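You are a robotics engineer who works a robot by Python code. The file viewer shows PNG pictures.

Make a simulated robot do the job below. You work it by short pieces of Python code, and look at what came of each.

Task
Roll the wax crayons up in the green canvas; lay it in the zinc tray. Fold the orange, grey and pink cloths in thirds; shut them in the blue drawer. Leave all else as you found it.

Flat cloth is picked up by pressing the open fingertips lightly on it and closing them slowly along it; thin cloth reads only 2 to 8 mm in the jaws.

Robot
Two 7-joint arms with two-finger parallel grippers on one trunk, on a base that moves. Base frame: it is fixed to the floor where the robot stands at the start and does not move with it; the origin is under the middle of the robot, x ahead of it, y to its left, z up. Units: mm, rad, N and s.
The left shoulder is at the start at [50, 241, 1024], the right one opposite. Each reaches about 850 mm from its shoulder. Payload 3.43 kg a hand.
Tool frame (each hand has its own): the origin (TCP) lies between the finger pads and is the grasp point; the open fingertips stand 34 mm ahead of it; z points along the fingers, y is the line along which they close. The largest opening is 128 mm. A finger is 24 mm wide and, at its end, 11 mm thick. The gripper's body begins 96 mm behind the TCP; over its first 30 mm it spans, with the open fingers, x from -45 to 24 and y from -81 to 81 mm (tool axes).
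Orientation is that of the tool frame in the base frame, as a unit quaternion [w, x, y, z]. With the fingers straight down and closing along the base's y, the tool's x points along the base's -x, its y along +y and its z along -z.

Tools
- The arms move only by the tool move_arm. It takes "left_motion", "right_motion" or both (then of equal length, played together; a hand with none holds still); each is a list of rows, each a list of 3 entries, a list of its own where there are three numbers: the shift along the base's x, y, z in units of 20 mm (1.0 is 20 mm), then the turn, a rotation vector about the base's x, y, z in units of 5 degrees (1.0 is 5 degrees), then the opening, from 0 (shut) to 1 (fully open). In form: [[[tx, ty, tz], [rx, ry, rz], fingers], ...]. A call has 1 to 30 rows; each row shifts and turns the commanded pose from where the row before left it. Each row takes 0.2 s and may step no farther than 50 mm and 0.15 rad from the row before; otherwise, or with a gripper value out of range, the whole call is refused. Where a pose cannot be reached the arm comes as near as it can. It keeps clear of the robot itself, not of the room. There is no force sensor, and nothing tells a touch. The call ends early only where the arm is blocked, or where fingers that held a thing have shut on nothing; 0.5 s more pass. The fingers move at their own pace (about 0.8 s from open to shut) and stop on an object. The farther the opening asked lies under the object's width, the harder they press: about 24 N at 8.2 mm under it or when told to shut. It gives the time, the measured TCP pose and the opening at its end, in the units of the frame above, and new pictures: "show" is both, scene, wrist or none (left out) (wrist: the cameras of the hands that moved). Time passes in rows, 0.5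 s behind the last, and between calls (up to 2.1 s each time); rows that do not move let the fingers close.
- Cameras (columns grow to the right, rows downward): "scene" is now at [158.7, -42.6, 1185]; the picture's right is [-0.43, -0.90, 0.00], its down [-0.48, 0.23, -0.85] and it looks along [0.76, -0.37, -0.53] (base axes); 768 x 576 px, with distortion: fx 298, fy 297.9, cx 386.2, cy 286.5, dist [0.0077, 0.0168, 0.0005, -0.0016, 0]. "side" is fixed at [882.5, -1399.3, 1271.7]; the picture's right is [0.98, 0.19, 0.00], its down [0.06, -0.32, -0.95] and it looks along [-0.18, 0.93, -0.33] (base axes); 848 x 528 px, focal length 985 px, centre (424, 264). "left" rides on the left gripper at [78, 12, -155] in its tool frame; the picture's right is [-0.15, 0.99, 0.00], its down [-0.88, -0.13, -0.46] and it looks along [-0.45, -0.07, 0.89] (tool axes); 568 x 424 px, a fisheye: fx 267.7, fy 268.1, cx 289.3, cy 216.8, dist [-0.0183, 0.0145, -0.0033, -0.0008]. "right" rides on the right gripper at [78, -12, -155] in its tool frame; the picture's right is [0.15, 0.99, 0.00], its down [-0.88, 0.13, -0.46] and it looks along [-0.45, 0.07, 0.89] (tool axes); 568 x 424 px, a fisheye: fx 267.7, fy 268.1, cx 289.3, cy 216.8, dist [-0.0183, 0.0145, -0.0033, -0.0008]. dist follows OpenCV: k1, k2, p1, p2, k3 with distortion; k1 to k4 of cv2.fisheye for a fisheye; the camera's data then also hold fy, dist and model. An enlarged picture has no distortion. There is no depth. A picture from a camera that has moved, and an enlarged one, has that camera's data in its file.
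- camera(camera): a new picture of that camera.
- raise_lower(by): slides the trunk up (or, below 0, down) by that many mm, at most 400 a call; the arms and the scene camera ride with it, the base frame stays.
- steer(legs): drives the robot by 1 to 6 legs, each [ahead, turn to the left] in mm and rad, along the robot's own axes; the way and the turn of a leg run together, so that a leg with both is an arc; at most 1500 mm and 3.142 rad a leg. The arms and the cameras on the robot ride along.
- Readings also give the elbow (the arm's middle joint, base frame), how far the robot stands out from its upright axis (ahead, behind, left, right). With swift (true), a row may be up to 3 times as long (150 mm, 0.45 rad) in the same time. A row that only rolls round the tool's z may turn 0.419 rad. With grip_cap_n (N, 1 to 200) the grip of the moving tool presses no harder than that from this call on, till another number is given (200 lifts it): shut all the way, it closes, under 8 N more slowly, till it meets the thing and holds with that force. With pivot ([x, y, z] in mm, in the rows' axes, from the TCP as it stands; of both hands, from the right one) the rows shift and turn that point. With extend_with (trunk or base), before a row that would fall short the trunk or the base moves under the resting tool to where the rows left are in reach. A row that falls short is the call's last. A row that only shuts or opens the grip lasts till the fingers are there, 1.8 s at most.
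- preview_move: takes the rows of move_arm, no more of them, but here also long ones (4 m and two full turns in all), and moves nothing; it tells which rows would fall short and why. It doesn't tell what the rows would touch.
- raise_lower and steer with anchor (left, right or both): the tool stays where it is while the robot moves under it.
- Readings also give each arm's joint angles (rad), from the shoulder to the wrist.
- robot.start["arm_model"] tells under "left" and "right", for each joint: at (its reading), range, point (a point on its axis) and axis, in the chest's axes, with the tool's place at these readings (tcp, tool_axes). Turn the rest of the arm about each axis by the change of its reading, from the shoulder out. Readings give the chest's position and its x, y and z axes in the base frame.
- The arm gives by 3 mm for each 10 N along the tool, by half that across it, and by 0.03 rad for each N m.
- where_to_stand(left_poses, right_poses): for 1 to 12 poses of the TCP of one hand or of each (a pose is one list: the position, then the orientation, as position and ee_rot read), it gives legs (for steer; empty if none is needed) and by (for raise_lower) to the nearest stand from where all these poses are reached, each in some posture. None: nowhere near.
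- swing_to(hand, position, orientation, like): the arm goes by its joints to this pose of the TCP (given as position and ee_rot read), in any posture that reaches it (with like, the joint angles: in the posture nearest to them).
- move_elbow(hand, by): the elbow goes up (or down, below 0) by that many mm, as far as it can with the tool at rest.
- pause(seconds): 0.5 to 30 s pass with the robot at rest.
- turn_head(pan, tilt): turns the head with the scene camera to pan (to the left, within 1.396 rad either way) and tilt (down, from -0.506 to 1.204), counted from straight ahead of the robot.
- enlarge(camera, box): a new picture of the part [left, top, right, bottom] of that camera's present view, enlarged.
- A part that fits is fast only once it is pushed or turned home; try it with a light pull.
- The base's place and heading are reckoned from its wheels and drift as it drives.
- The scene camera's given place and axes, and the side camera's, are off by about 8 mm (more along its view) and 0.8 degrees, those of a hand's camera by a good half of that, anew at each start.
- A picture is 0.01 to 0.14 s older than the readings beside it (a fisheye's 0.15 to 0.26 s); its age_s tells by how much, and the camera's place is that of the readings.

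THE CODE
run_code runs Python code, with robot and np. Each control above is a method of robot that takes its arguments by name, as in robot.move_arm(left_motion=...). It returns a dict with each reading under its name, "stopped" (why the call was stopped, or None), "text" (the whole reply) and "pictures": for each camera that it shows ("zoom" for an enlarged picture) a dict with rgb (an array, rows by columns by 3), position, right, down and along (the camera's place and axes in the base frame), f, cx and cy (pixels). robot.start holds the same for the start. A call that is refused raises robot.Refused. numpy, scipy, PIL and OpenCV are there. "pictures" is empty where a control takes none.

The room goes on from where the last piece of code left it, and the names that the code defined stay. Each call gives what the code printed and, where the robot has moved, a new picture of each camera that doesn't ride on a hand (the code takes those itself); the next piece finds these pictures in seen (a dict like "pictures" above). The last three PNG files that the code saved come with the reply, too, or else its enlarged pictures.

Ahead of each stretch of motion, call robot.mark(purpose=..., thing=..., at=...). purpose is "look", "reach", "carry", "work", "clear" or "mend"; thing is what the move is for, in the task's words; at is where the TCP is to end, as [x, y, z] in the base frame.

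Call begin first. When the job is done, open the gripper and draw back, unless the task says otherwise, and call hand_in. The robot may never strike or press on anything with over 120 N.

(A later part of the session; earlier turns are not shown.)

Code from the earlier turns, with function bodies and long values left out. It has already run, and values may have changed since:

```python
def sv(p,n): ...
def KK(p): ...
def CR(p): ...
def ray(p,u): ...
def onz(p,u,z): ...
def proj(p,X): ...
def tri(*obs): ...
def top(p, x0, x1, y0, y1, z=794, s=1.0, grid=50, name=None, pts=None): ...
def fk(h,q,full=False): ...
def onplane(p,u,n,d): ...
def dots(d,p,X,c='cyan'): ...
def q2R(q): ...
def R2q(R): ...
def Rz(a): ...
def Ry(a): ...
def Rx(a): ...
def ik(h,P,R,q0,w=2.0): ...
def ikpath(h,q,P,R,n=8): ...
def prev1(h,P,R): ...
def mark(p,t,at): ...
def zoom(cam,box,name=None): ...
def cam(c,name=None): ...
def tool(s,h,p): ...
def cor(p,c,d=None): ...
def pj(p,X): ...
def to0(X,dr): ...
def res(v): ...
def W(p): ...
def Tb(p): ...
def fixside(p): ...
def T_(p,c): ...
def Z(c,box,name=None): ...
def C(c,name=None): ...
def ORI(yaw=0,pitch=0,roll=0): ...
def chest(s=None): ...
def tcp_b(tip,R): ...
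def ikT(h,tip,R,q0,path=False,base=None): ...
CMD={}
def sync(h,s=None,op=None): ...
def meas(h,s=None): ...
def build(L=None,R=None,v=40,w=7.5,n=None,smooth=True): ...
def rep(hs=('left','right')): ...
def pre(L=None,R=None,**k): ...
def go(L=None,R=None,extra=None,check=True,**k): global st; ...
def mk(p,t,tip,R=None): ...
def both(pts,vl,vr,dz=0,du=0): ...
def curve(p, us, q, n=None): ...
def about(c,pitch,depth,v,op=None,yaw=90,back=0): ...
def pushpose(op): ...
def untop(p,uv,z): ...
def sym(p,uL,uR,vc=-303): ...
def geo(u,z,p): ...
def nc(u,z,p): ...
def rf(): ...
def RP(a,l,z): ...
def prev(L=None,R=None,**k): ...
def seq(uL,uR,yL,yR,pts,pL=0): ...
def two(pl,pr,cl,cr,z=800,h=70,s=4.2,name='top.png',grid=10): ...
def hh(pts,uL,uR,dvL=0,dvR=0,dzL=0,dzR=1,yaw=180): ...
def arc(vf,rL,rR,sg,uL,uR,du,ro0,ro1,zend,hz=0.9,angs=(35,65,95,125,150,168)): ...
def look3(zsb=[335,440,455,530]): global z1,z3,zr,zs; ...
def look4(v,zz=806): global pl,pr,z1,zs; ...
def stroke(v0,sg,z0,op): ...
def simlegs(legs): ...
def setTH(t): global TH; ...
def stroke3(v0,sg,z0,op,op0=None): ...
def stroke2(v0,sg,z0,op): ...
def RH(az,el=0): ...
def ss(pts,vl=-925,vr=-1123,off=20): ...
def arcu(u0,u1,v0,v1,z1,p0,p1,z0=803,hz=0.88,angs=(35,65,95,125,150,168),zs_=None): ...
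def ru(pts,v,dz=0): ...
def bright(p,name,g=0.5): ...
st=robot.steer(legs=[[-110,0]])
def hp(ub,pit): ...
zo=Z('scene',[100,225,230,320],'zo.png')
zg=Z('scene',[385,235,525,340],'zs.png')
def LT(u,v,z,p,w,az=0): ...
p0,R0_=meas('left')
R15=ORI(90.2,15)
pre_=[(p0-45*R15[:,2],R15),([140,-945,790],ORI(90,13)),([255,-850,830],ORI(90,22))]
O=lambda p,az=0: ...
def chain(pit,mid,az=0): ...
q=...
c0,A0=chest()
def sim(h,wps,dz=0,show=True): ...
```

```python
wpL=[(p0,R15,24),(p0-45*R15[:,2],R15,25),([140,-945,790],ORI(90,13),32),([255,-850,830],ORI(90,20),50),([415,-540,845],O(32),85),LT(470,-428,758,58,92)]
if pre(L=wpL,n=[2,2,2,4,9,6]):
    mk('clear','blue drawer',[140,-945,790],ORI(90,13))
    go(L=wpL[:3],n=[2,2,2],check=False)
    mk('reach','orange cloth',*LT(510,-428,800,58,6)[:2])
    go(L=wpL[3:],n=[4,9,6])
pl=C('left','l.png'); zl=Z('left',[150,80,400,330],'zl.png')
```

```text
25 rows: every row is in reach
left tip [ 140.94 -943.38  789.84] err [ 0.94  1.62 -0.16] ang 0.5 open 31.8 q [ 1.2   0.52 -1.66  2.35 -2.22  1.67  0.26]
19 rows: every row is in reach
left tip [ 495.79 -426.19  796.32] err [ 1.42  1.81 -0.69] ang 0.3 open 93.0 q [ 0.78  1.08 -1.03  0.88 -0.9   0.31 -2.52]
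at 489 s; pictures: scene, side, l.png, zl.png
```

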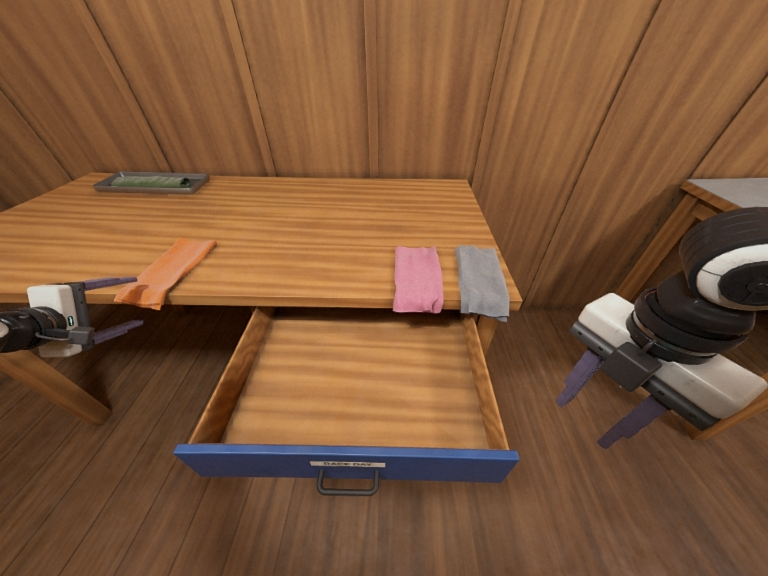

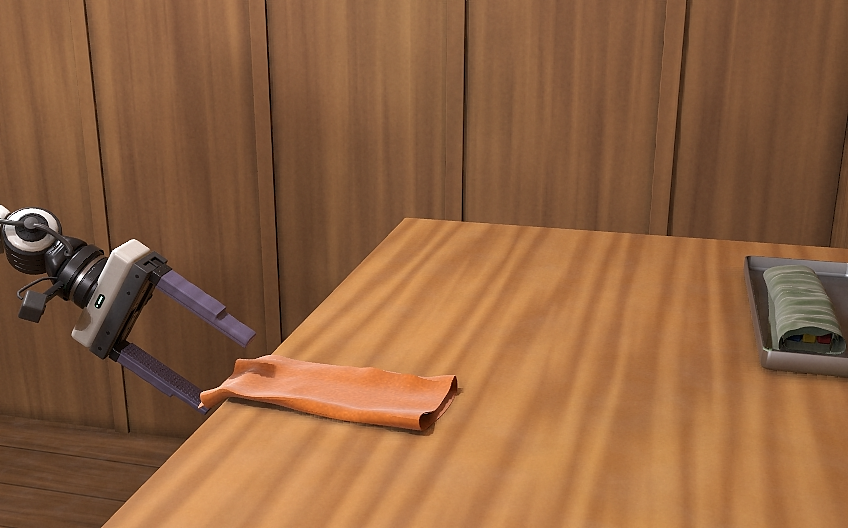

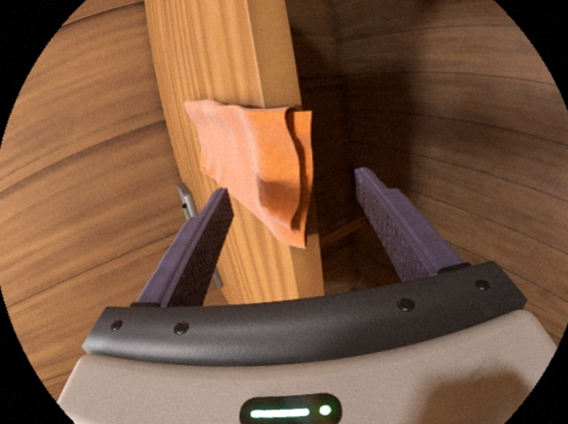

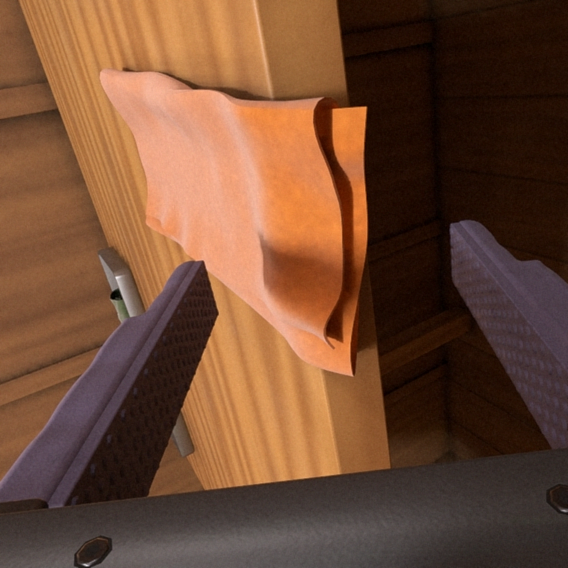

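```python
print('edge top',onz(zl,[(253,5),(269,92),(335,475)],798).round(1).tolist())
print('edge low',onz(zl,[(337,5),(346,100),(388,460)],764).round(1).tolist())
for k,(a,b) in {'lowR':((348,515),(366,107)),'topR':((366,486),(324,98)),'lowL':((83,462),(353,376)),'topL':((115,450),(335,349))}.items(): print(k,*tri((zo,[a]),(zl,[b])))
print('mid',onplane(zl,[(365,230),(343,240),(262,240)],[0,1,0],-428).round(0).tolist())
zsd=Z('side',[150,300,330,430],'zsd.png')
```

```text
edge top [[518.7, -517.0, 798.0], [518.8, -489.6, 798.0], [524.8, -294.1, 798.0]]
edge low [[518.7, -514.0, 764.0], [520.3, -481.2, 764.0], [522.1, -285.7, 764.0]]
lowR [ 482.16 -481.51  780.54] [1.09 1.09]
topR [ 491.73 -486.58  788.89] [2.37 2.37]
lowL [ 495.79 -373.6   793.51] [0.69 0.69]
topL [ 496.26 -390.07  799.96] [0.54 0.54]
mid [[515.0, -428.0, 766.0], [512.0, -428.0, 779.0], [546.0, -428.0, 802.0]]
at 489 s; pictures: zsd.png
```

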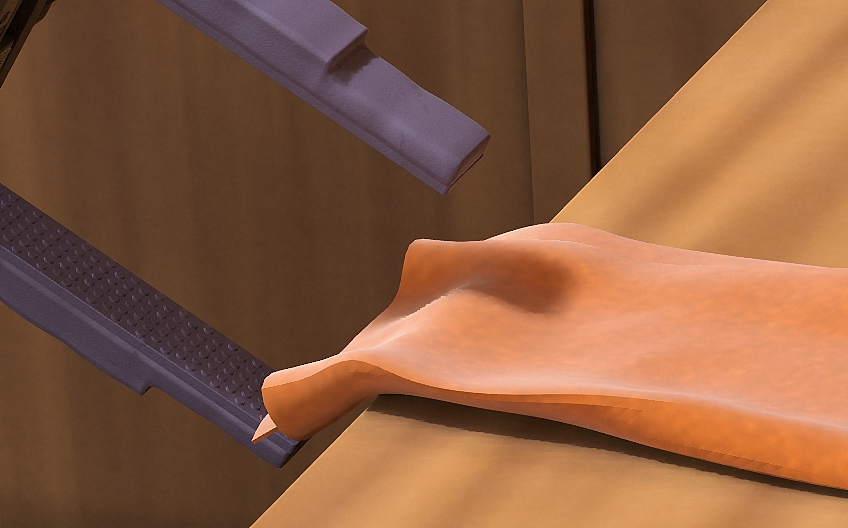

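```python
mk('reach','orange cloth',*LT(513,-430,802,58,6)[:2])
go(L=[LT(508,-430,758,58,92),LT(509,-430,773,58,80),LT(504,-430,790,58,62),LT(505,-430,799,58,46)],n=[3,2,2,2])
zl=Z('left',[150,80,400,330],'zl.png'); zsd=Z('side',[150,300,330,430],'zsd.png')
```

```text
9 rows: every row is in reach
left tip [ 518.38 -428.29  817.6 ] err [ 1.2   1.71 -0.9 ] ang 0.5 open 46.1 q [ 0.9   1.04 -1.1   0.83 -1.    0.35 -2.41]
at 491 s; pictures: scene, side, zl.png, zsd.png
```

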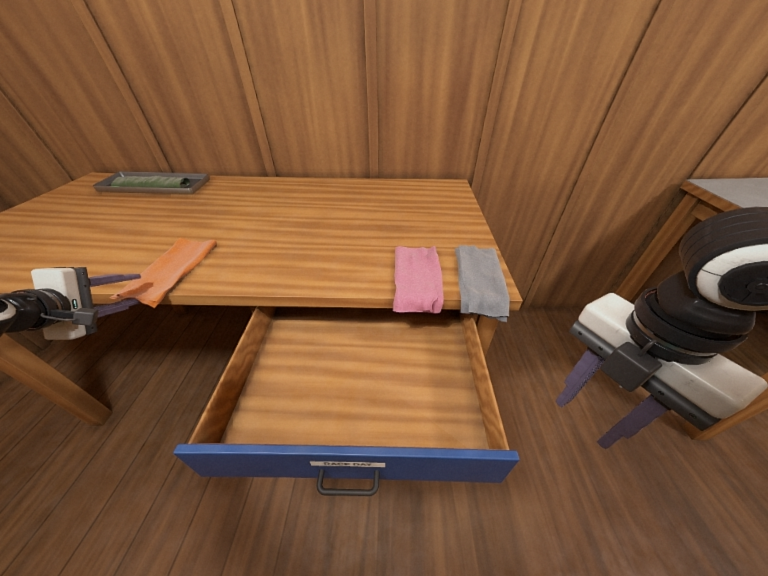

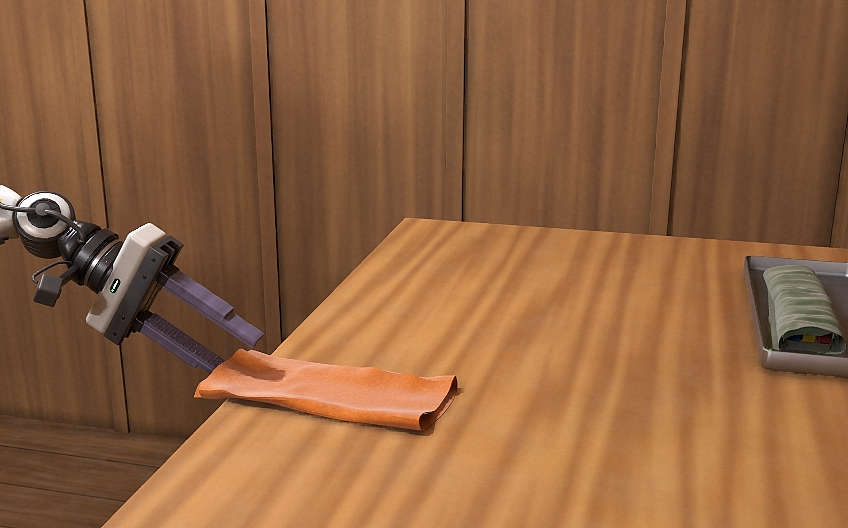

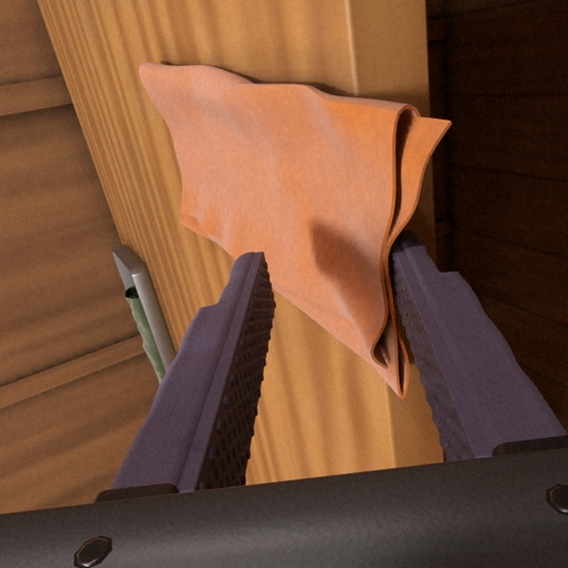

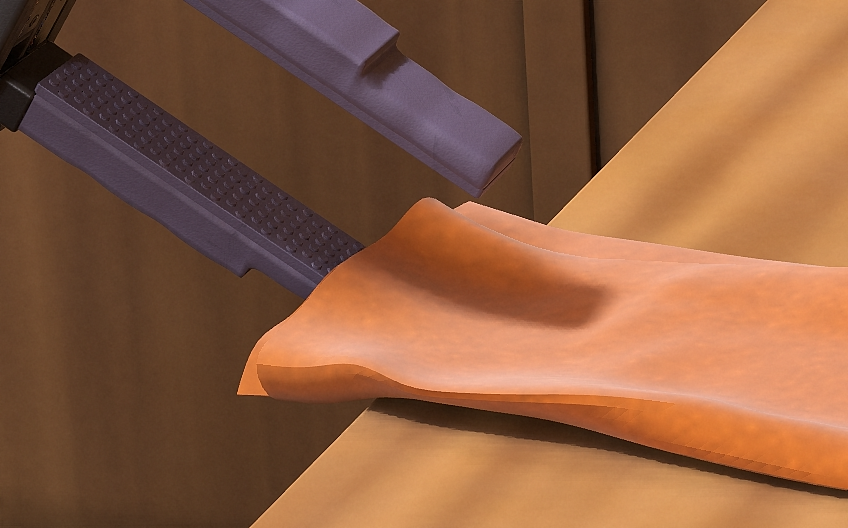

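```python
go(L=[([522,-430,820],O(58),22),([522.5,-430,819],O(58),0),(None,None,0)],n=[2,1,1])
zl=Z('left',[150,80,400,330],'zl.png'); zsd=Z('side',[150,300,330,430],'zsd.png')
```

```text
4 rows: every row is in reach
left tip [ 523.2  -428.11  819.24] err [0.7  1.89 0.24] ang 0.5 open 3.6 q [ 0.92  1.03 -1.1   0.8  -1.    0.36 -2.42]
at 493 s; pictures: scene, side, zl.png, zsd.png
```

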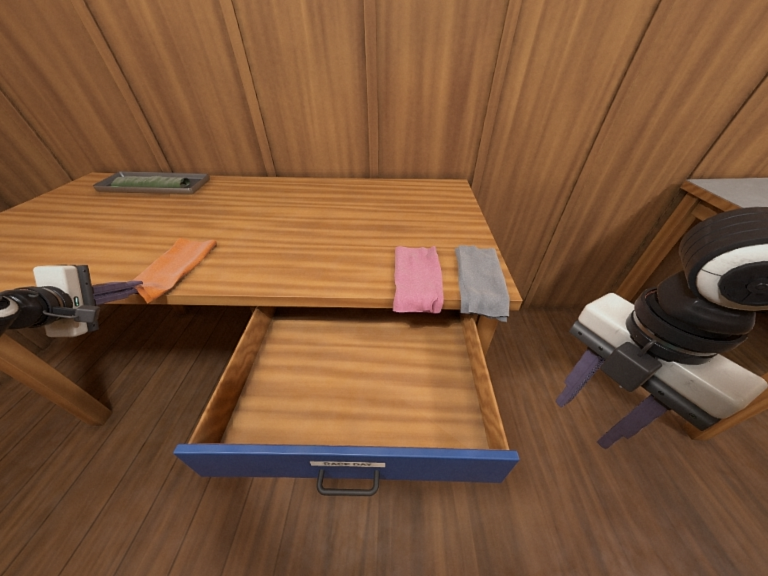

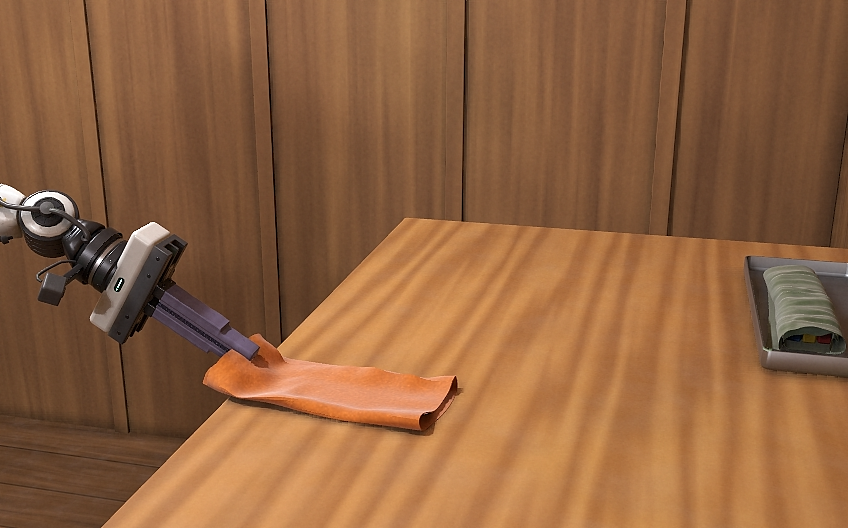

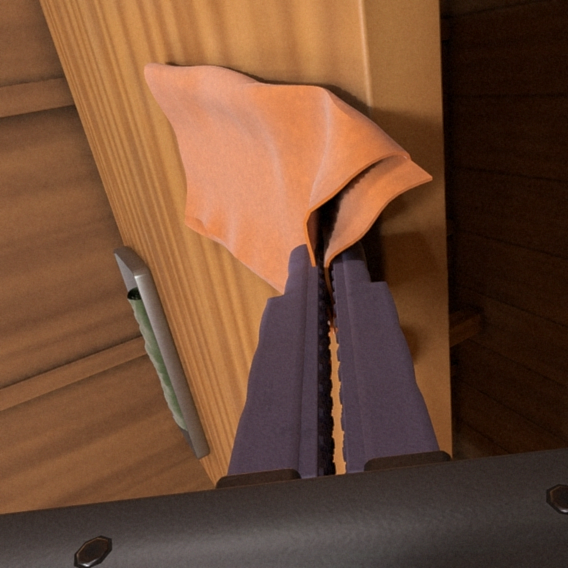

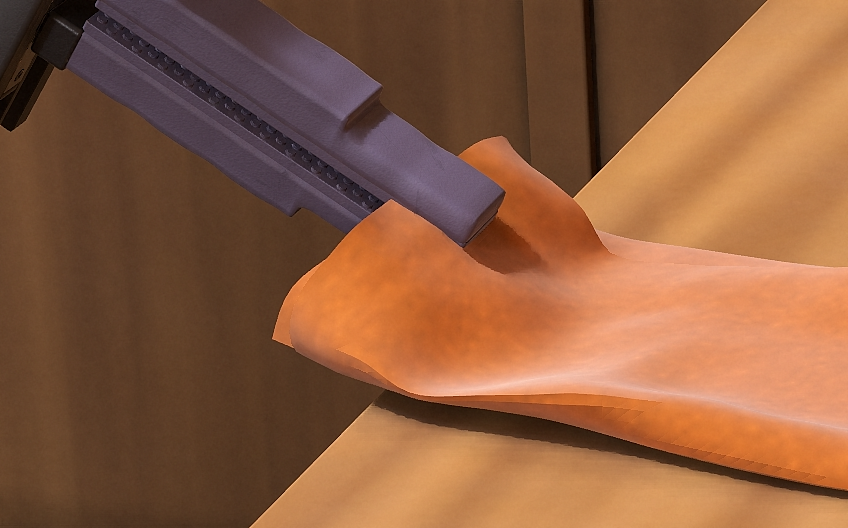

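```python
mk('carry','orange cloth',[275,-785,680],O(20))
go(L=[([508,-430,890],O(50),0),([485,-440,985],O(42),0),([462,-490,1035],O(36),0),([455,-720,1020],O(34),0),([458,-785,985],O(34),0)],n=[4,4,3,7,4])
pl=C('left','l.png'); pr=C('right'); zr=Z('right',[0,100,200,330],'zr.png'); zs=Z('scene',[150,180,400,400],'zs.png')
```

```text
22 rows: every row is in reach
left tip [ 458.97 -783.55  984.82] err [ 0.97  1.45 -0.18] ang 0.4 open 3.6 q [ 1.68  0.84 -1.55  1.72 -1.95  1.28 -0.65]
at 499 s; pictures: scene, side, l.png, zr.png, zs.png
```

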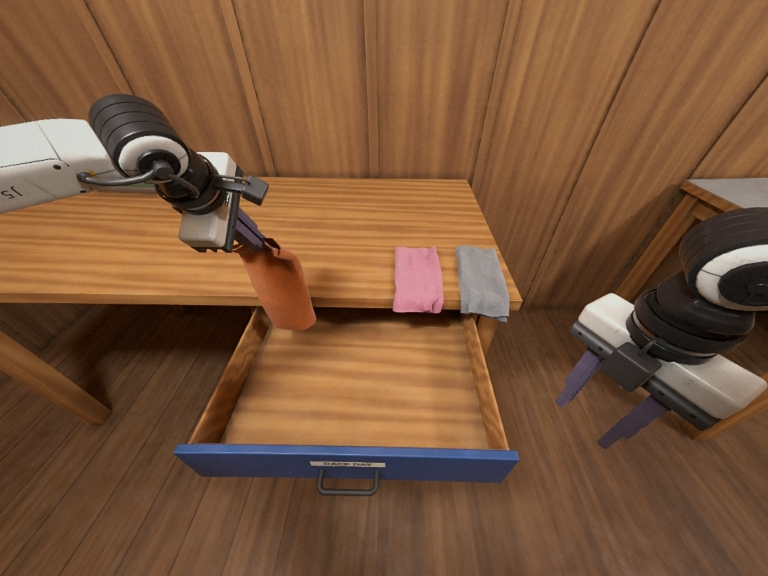

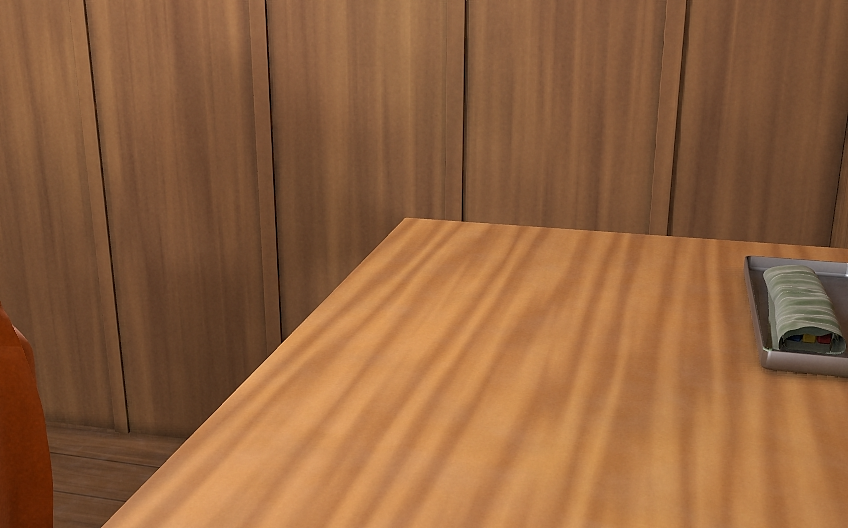

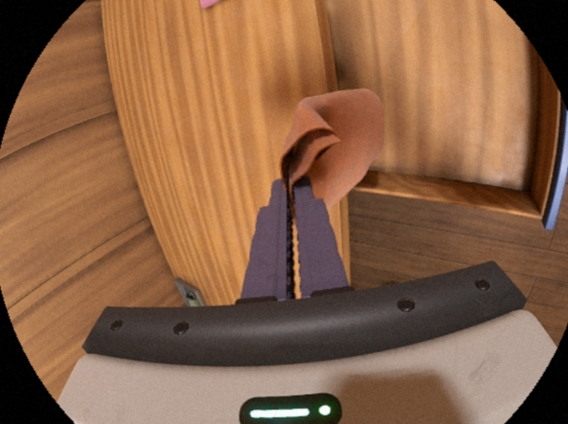

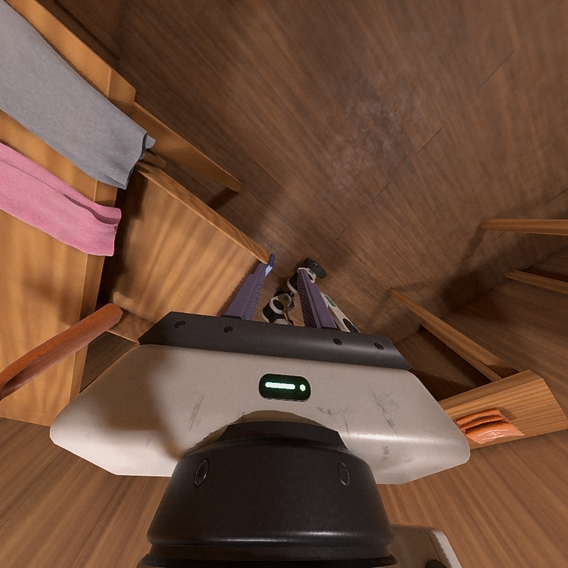

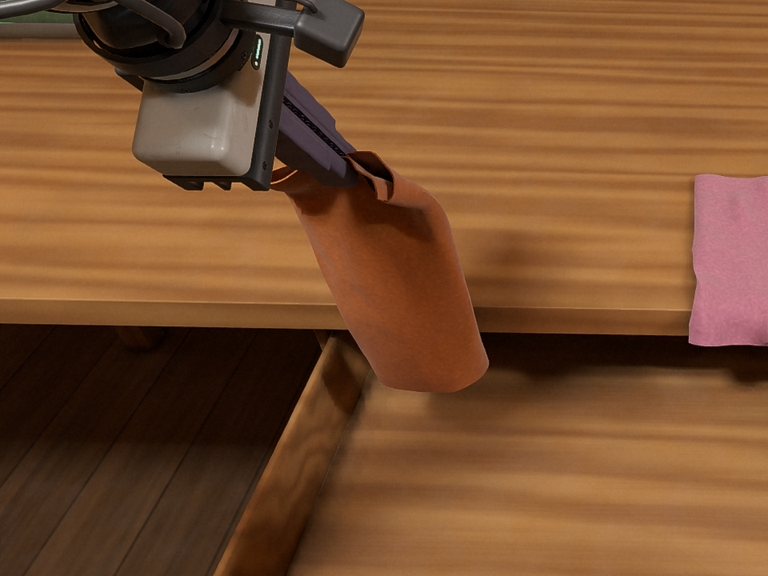

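```python
zr=Z('right',[20,200,130,310],'zr.png')
print(onplane(zs,[(380,385),(435,392),(488,368)],[0,0,1],762).round(0).tolist())
pl=C('left'); print(onz(pl,[(383,125),(372,90),(365,180)],762).round(0).tolist())
print(tri((zs,[(435,392)]),(pl,[(384,130)])))
```

```text
[[448.0, -759.0, 762.0], [440.0, -811.0, 762.0], [470.0, -853.0, 762.0]]
[[453.0, -793.0, 762.0], [465.0, -844.0, 762.0], [486.0, -707.0, 762.0]]
(array([ 463.95, -789.29,  730.53]), array([9.41, 9.41]))
at 499 s; pictures: zr.png
```

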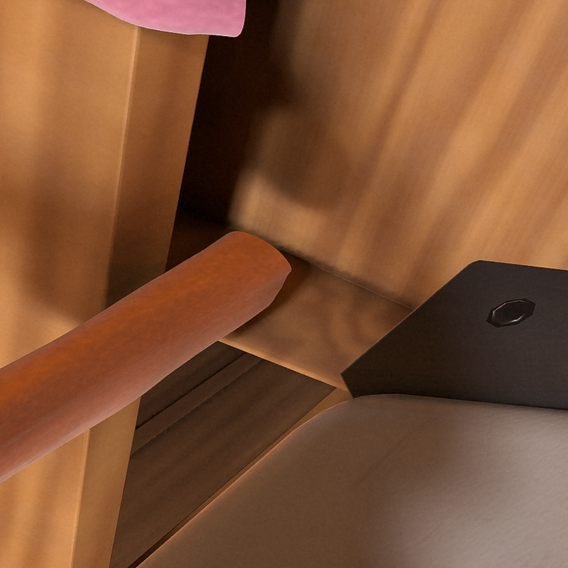

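```python
def lay(v,ut=492,Rr=228,zf=655,p0=34):
    w=[([ut-19,v,930],O(p0),0),([ut-22,v,892],O(p0+2),0)]
    for a,p in ((78,38),(62,40),(46,38),(31,31),(17,24)):
        w.append(([ut-Rr*np.cos(np.radians(a)),v,zf+Rr*np.sin(np.radians(a))],O(p),0))
    w.append(([ut-Rr+4,v,680],O(20),0)); return w
wl=lay(-777); print([np.round(w[0]).tolist() for w in wl])
go(L=wl,n=[2,2,2,2,2,2,2,3])
pl=C('left','l.png'); zs=Z('scene',[150,260,400,500],'zs.png'); pr=C('right','r.png')
```

```text
[[473, -777, 930], [470, -777, 892], [445.0, -777.0, 878.0], [385.0, -777.0, 856.0], [334.0, -777.0, 819.0], [297.0, -777.0, 772.0], [274.0, -777.0, 722.0], [268, -777, 680]]
17 rows: every row is in reach
left tip [ 269.44 -775.13  680.21] err [1.44 1.87 0.21] ang 0.6 open 3.6 q [ 1.17  0.97 -1.85  1.98 -2.46  1.02 -0.22]
at 503 s; pictures: scene, side, l.png, zs.png, r.png
```

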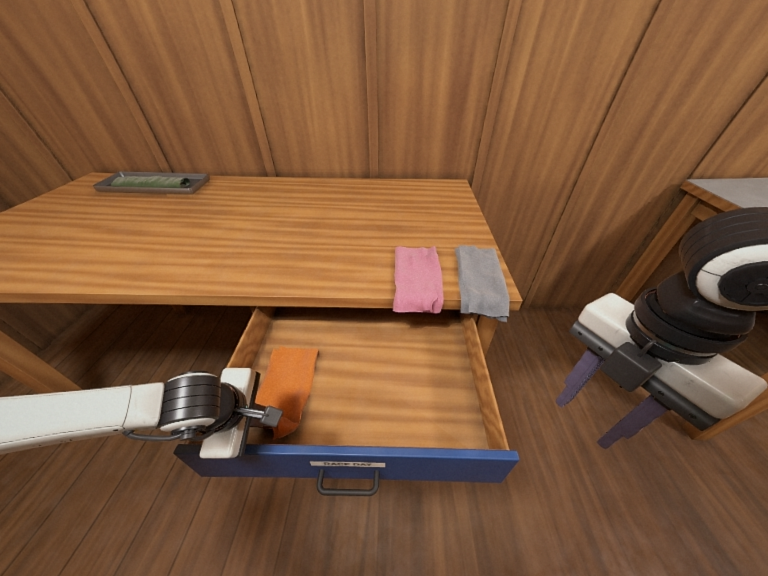

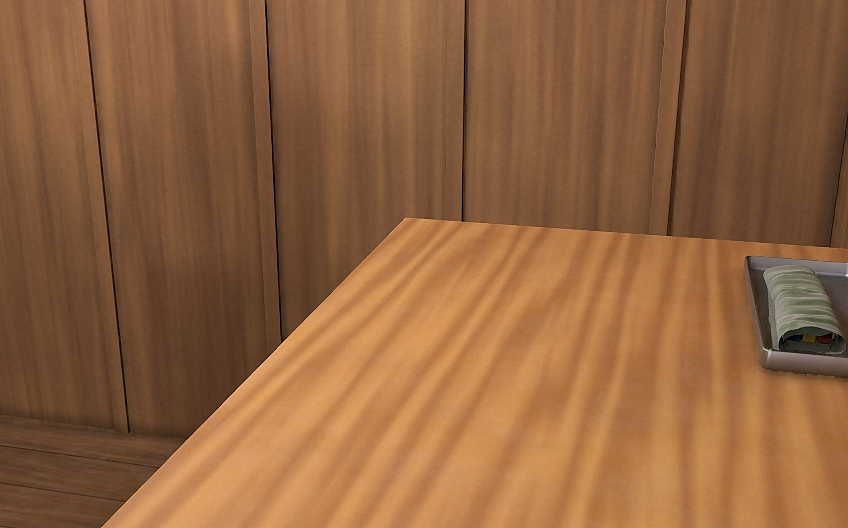

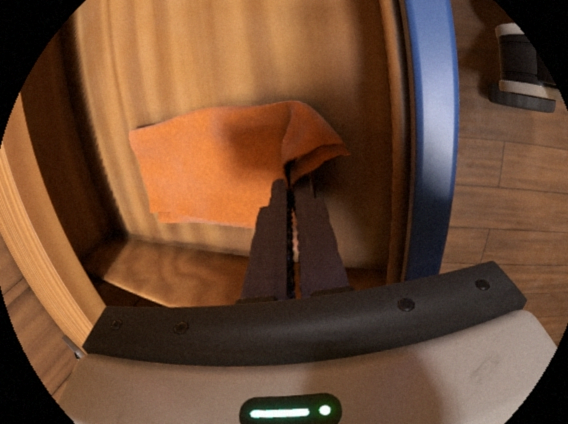

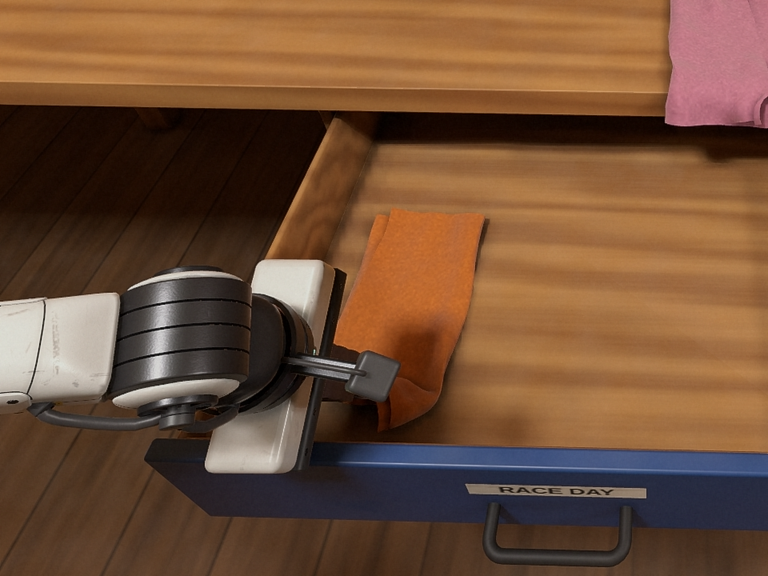

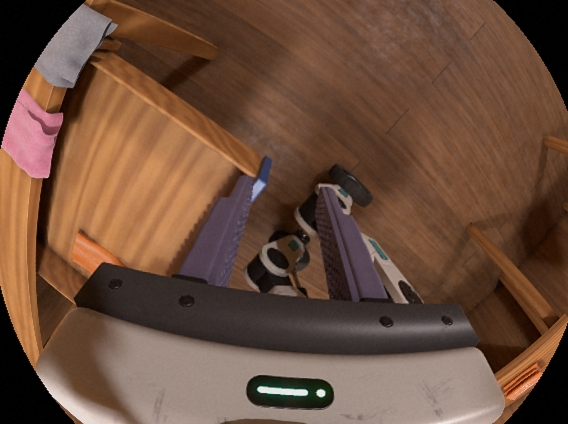

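```python
print(onz(zs,[(375,214),(485,213),(440,400),(378,432)],660).round(0).tolist())
print(onz(pl,[(129,131),(157,220),(300,101),(349,154)],660).round(0).tolist())
zl=Z('left',[100,60,420,280],'zl.png'); zs=Z('scene',[245,335,335,450],'zs.png')
```

```text
[[461.0, -725.0, 660.0], [464.0, -844.0, 660.0], [263.0, -842.0, 660.0], [236.0, -795.0, 660.0]]
[[463.0, -843.0, 660.0], [464.0, -729.0, 660.0], [262.0, -837.0, 660.0], [230.0, -796.0, 660.0]]
at 503 s; pictures: zl.png, zs.png
```

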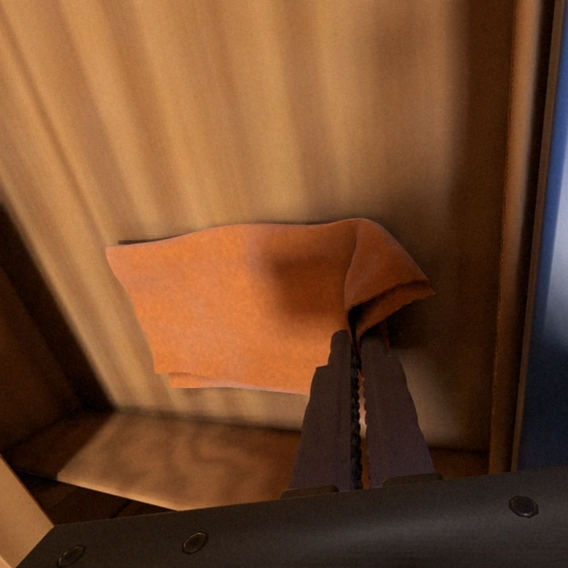

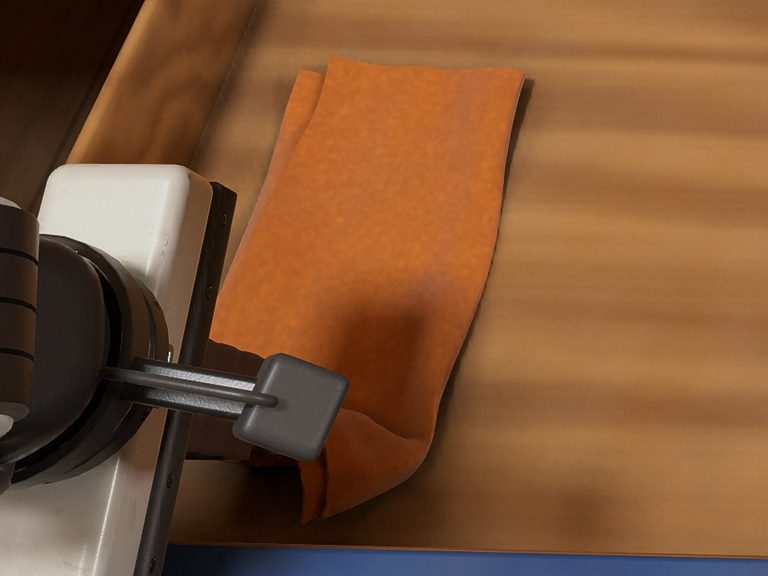

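```python
mk('clear','orange cloth',[235,-705,850],O(15))
go(L=[([268,-777,680],O(20),22),([263,-777,698],O(19),24),([250,-777,745],O(17),24),([238,-760,810],O(15),20),([235,-705,850],O(15),14)],n=[2,2,2,2,2])
pl=C('left'); zs=Z('scene',[235,335,335,450],'zs.png')
mk('reach','pink cloth',*LT(515,-1093,805,68,6)[:2])
go(R=[([340,-1170,850],O(35),80),LT(466,-1093,747,68,90)],n=[7,6])
pr=C('right','r.png'); zr=Z('right',[150,70,410,330],'zr.png')
```

```text
10 rows: every row is in reach
left tip [ 235.83 -702.48  850.25] err [0.83 2.52 0.25] ang 0.2 open 13.6 q [ 1.54  1.37 -1.69  2.25 -1.88  1.29 -0.65]
13 rows: every row is in reach
right tip [  482.34 -1092.76   788.74] err [-0.52  0.24  0.02] ang 0.3 open 90.3 q [ 1.22  0.31 -1.98  1.52 -0.1  -1.22  0.42]
at 510 s; pictures: scene, side, zs.png, r.png, zr.png
```

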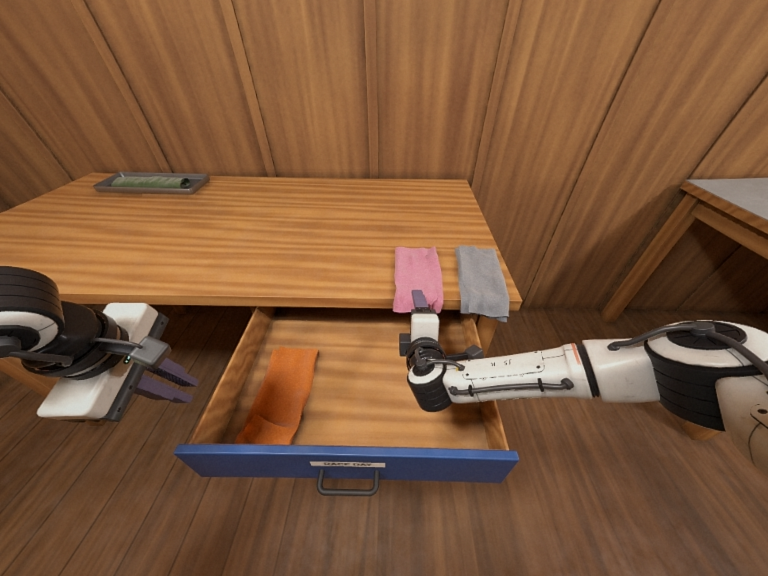

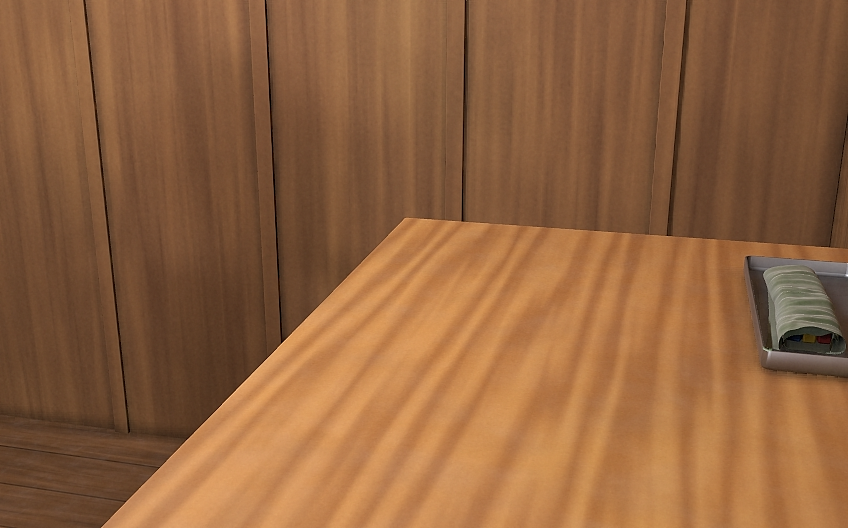

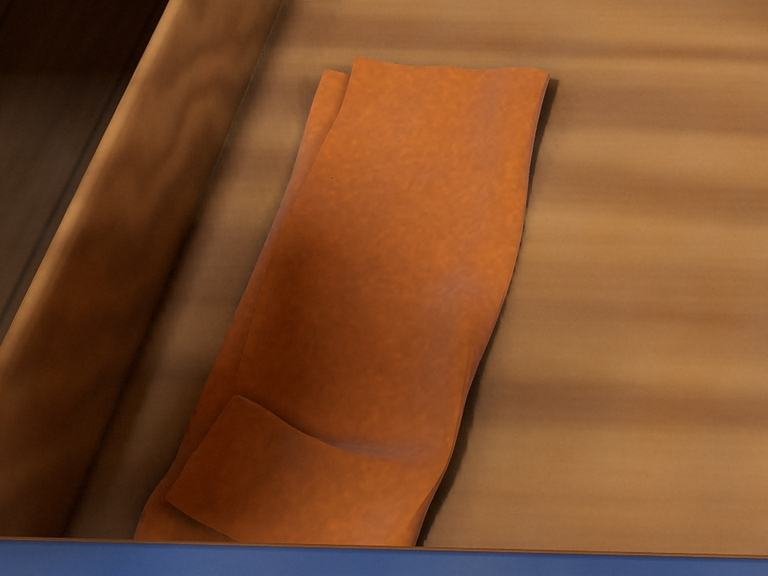

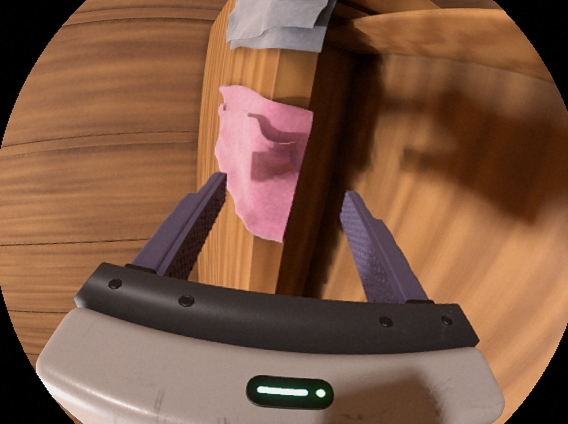

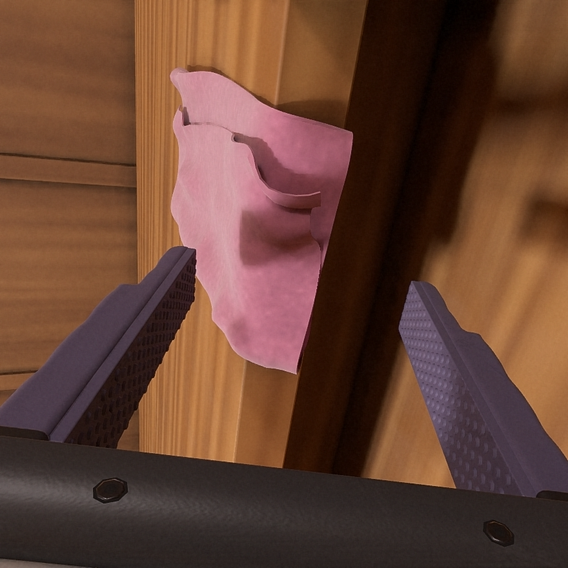

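```python
pl=C('left'); print(proj(pl,[[200,-720,660],[200,-850,660],[465,-725,660],[465,-845,660]]).round(0))
zl=Z('left',[160,40,400,240]); bright(zl,'zl.png',0.7)
print('edge top',onz(zr,[(292,5),(277,100),(235,460)],798).round(1).tolist())
print('edge low',onz(zr,[(366,5),(344,125),(283,465)],764).round(1).tolist())
for k,(a,b) in {'L':((44,417),(297,373)),'R':((302,426),(353,132)),'hem':((260,420),(320,193))}.items(): print(k,*tri((zg,[a]),(zr,[b])))
zr2=Z('right',[230,80,330,260],'zr2.png')
```

```text
[[352. 123.]
 [340.  29.]
 [188. 140.]
 [173.  72.]]
edge top [[514.1, -1196.3, 798.0], [519.2, -1163.5, 798.0], [522.9, -960.5, 798.0]]
edge low [[521.1, -1203.2, 764.0], [522.1, -1157.4, 764.0], [524.7, -947.2, 764.0]]
L [  494.91 -1039.09   776.85] [3.01 3.01]
R [  495.42 -1155.11   771.09] [2.47 2.47]
hem [  483.69 -1133.     786.8 ] [2.08 2.08]
at 510 s; pictures: zl.png, zr2.png
```

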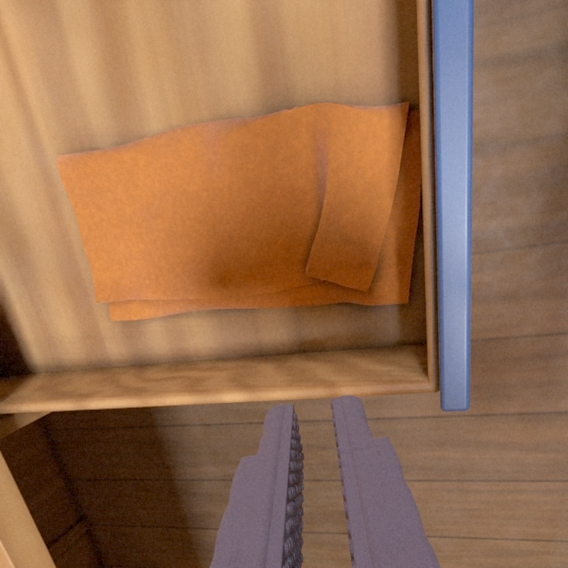

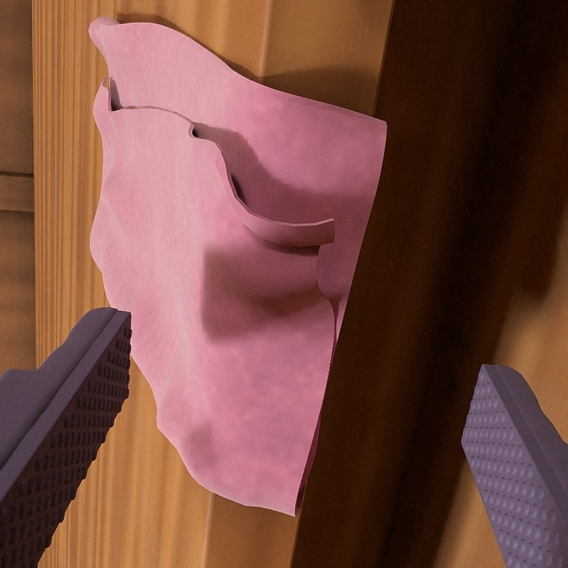

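```python
go(R=[LT(511,-1093,752,68,90),LT(511,-1093,768,68,80),LT(504,-1093,788,68,62),LT(506,-1093,799,68,46)],n=[3,2,2,2])
zr=Z('right',[170,80,400,310],'zr.png'); zs=Z('scene',[370,235,470,340],'zs.png')
```

```text
9 rows: every row is in reach
right tip [  514.86 -1093.31   819.71] err [ 0.24 -0.31 -0.62] ang 0.1 open 46.2 q [ 1.28  0.3  -1.94  1.47 -0.02 -1.15  0.36]
at 512 s; pictures: scene, side, zr.png, zs.png
```

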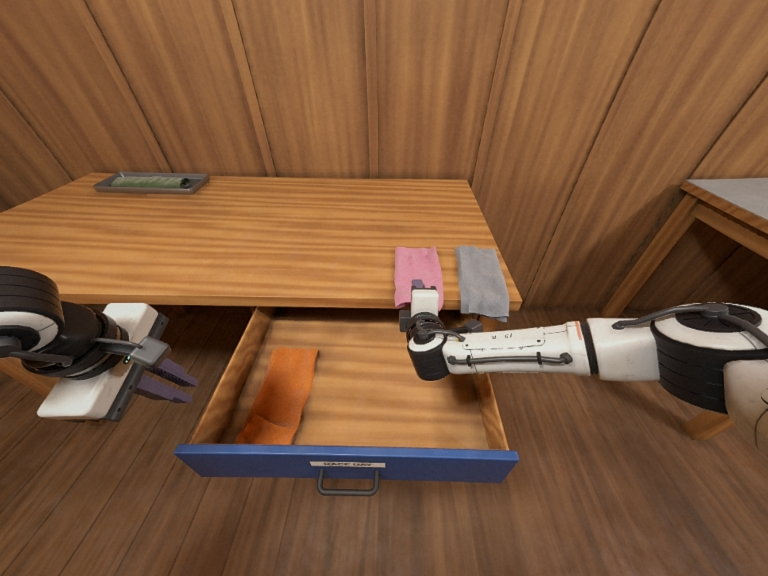

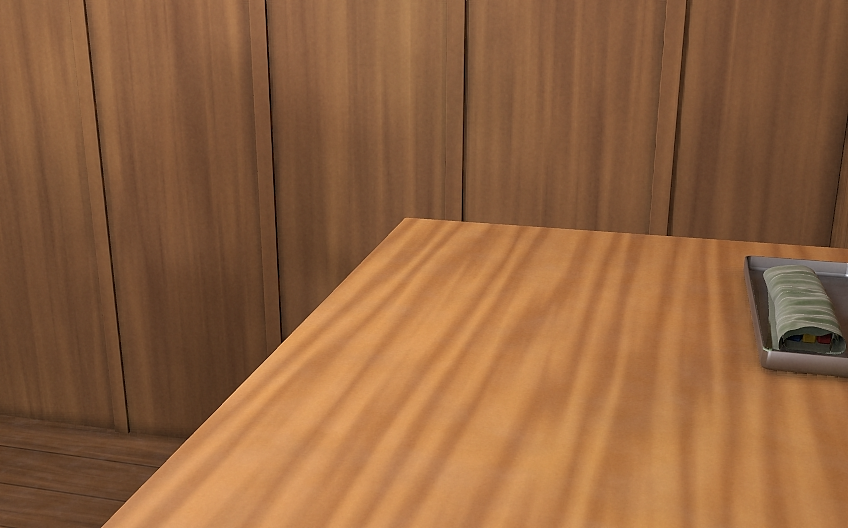

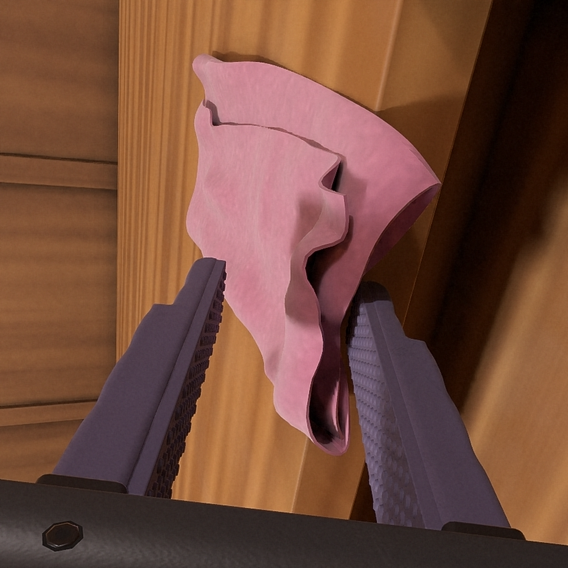

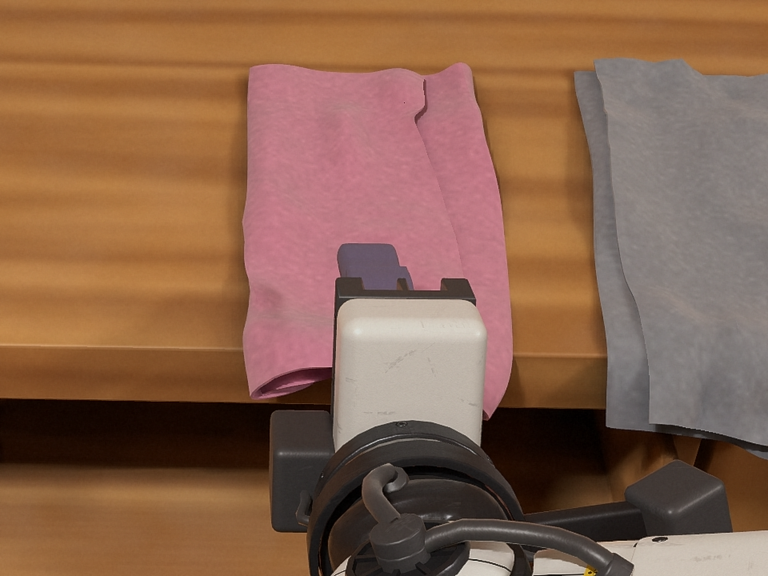

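```python
go(R=[([524,-1093,822],O(68),30),([527,-1093,819],O(68),12),(None,None,0),(None,None,0)],n=[2,1,1,1])
zr=Z('right',[170,80,400,310],'zr.png'); zs=Z('scene',[370,235,470,340],'zs.png')
```

```text
5 rows: every row is in reach
right tip [  526.98 -1093.44   818.67] err [-0.02 -0.44 -0.33] ang 0.1 open 12.1 q [ 1.28  0.29 -1.93  1.41 -0.01 -1.11  0.35]
at 514 s; pictures: scene, side, zr.png, zs.png
```

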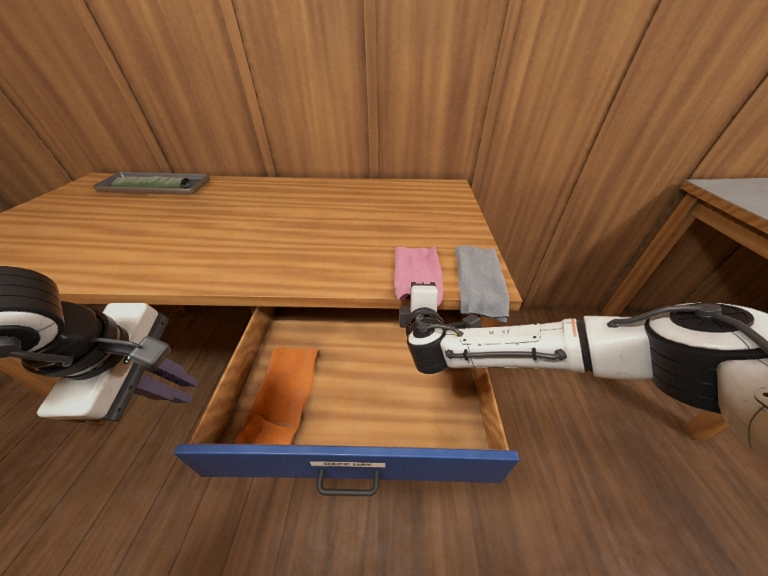

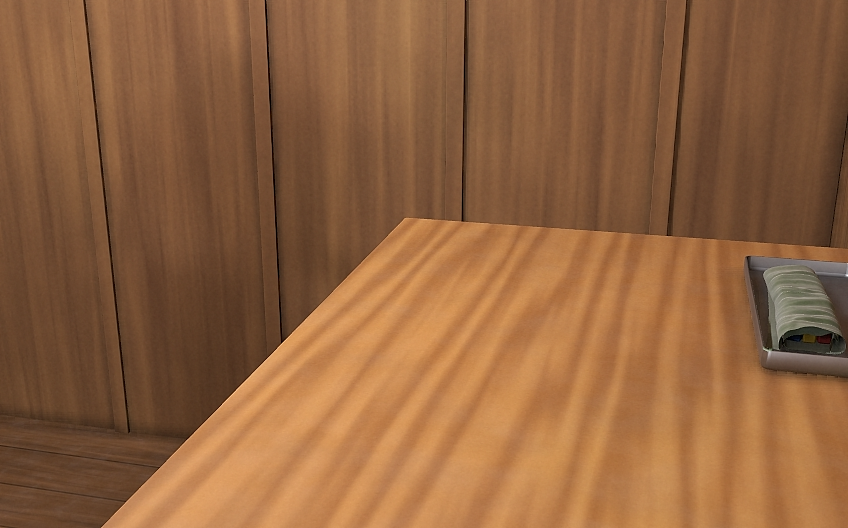

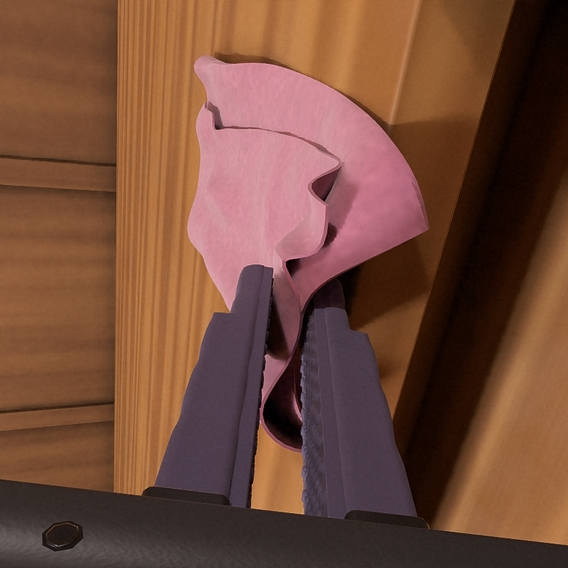

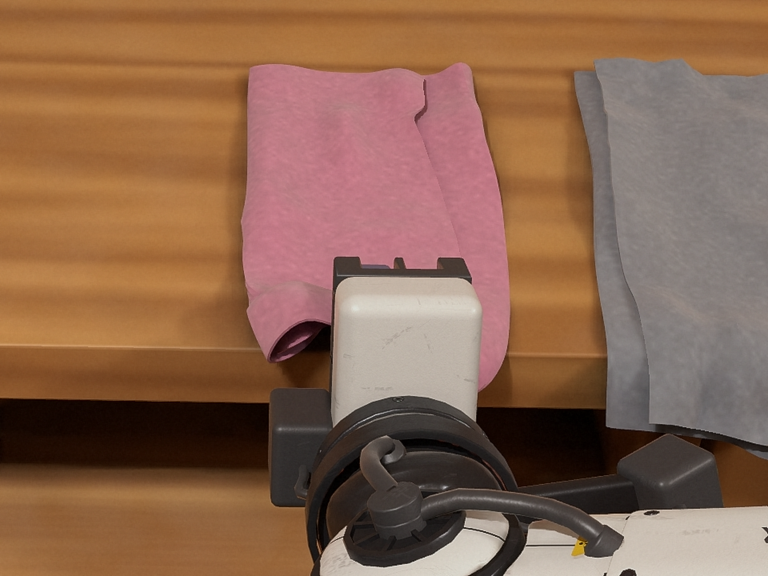

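```python
print(st['text']); print(CMD['right'][2])
r=robot.camera(camera='right'); print({k:v for k,v in r.items() if k not in('pictures',)})
zr=Z('right',[250,170,330,280],'zr.png')
```

```text
t: 513.5
left_position: [180.6, -716.4, 883.1]
left_ee_rot: [0.089, -0.679, 0.723, -0.095]
left_opening: 13.6
left_joint angles: [1.534, 1.367, -1.689, 2.246, -1.883, 1.293, -0.644]
left_elbow: [-70.0, -482.0, 1148.0]
right_position: [421.9, -1123.8, 831.4]
right_ee_rot: [0.381, -0.566, 0.605, -0.409]
right_opening: 12.1
right_joint angles: [1.279, 0.288, -1.93, 1.412, -0.014, -1.115, 0.351]
right_elbow: [82.0, -1346.0, 1059.0]
right joints allow a turn about the tool's z of: [4.014, -3.84]
trunk travel left (down, up): [-324.0, 77.0]
robot x, y, heading: [-233.4, -1016.9, -0.063]
stands out: [700.0, 280.0, 600.0, 380.0]
chest position: [-235.8, -1013.8, 1153.1]
chest axes: [[0.998, -0.0628, 0.0], [0.0628, 0.998, 0.0], [0.0, 0.0, 1.0]]
head pan, tilt: [-0.002, 0.723]
0.0
{'stopped': None, 'text': 'taken', 'taken': ''}
at 514 s; pictures: zr.png
```

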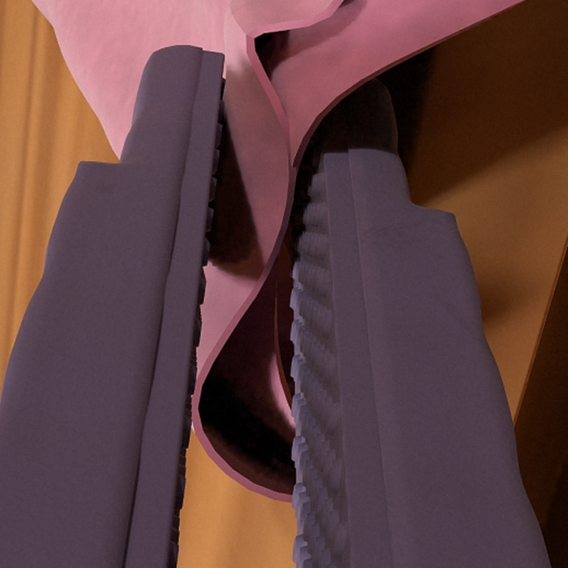

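```python
go(R=[(None,None,0)],n=[2],check=False); print(st['t'])
zr=Z('right',[250,170,330,280],'zr.png')
```

```text
right tip [  526.98 -1093.54   818.77] err [-0.02 -0.54 -0.23] ang 0.1 open 12.1 q [ 1.28  0.29 -1.93  1.41 -0.01 -1.11  0.35]
514.0
at 514 s; pictures: scene, side, zr.png
```

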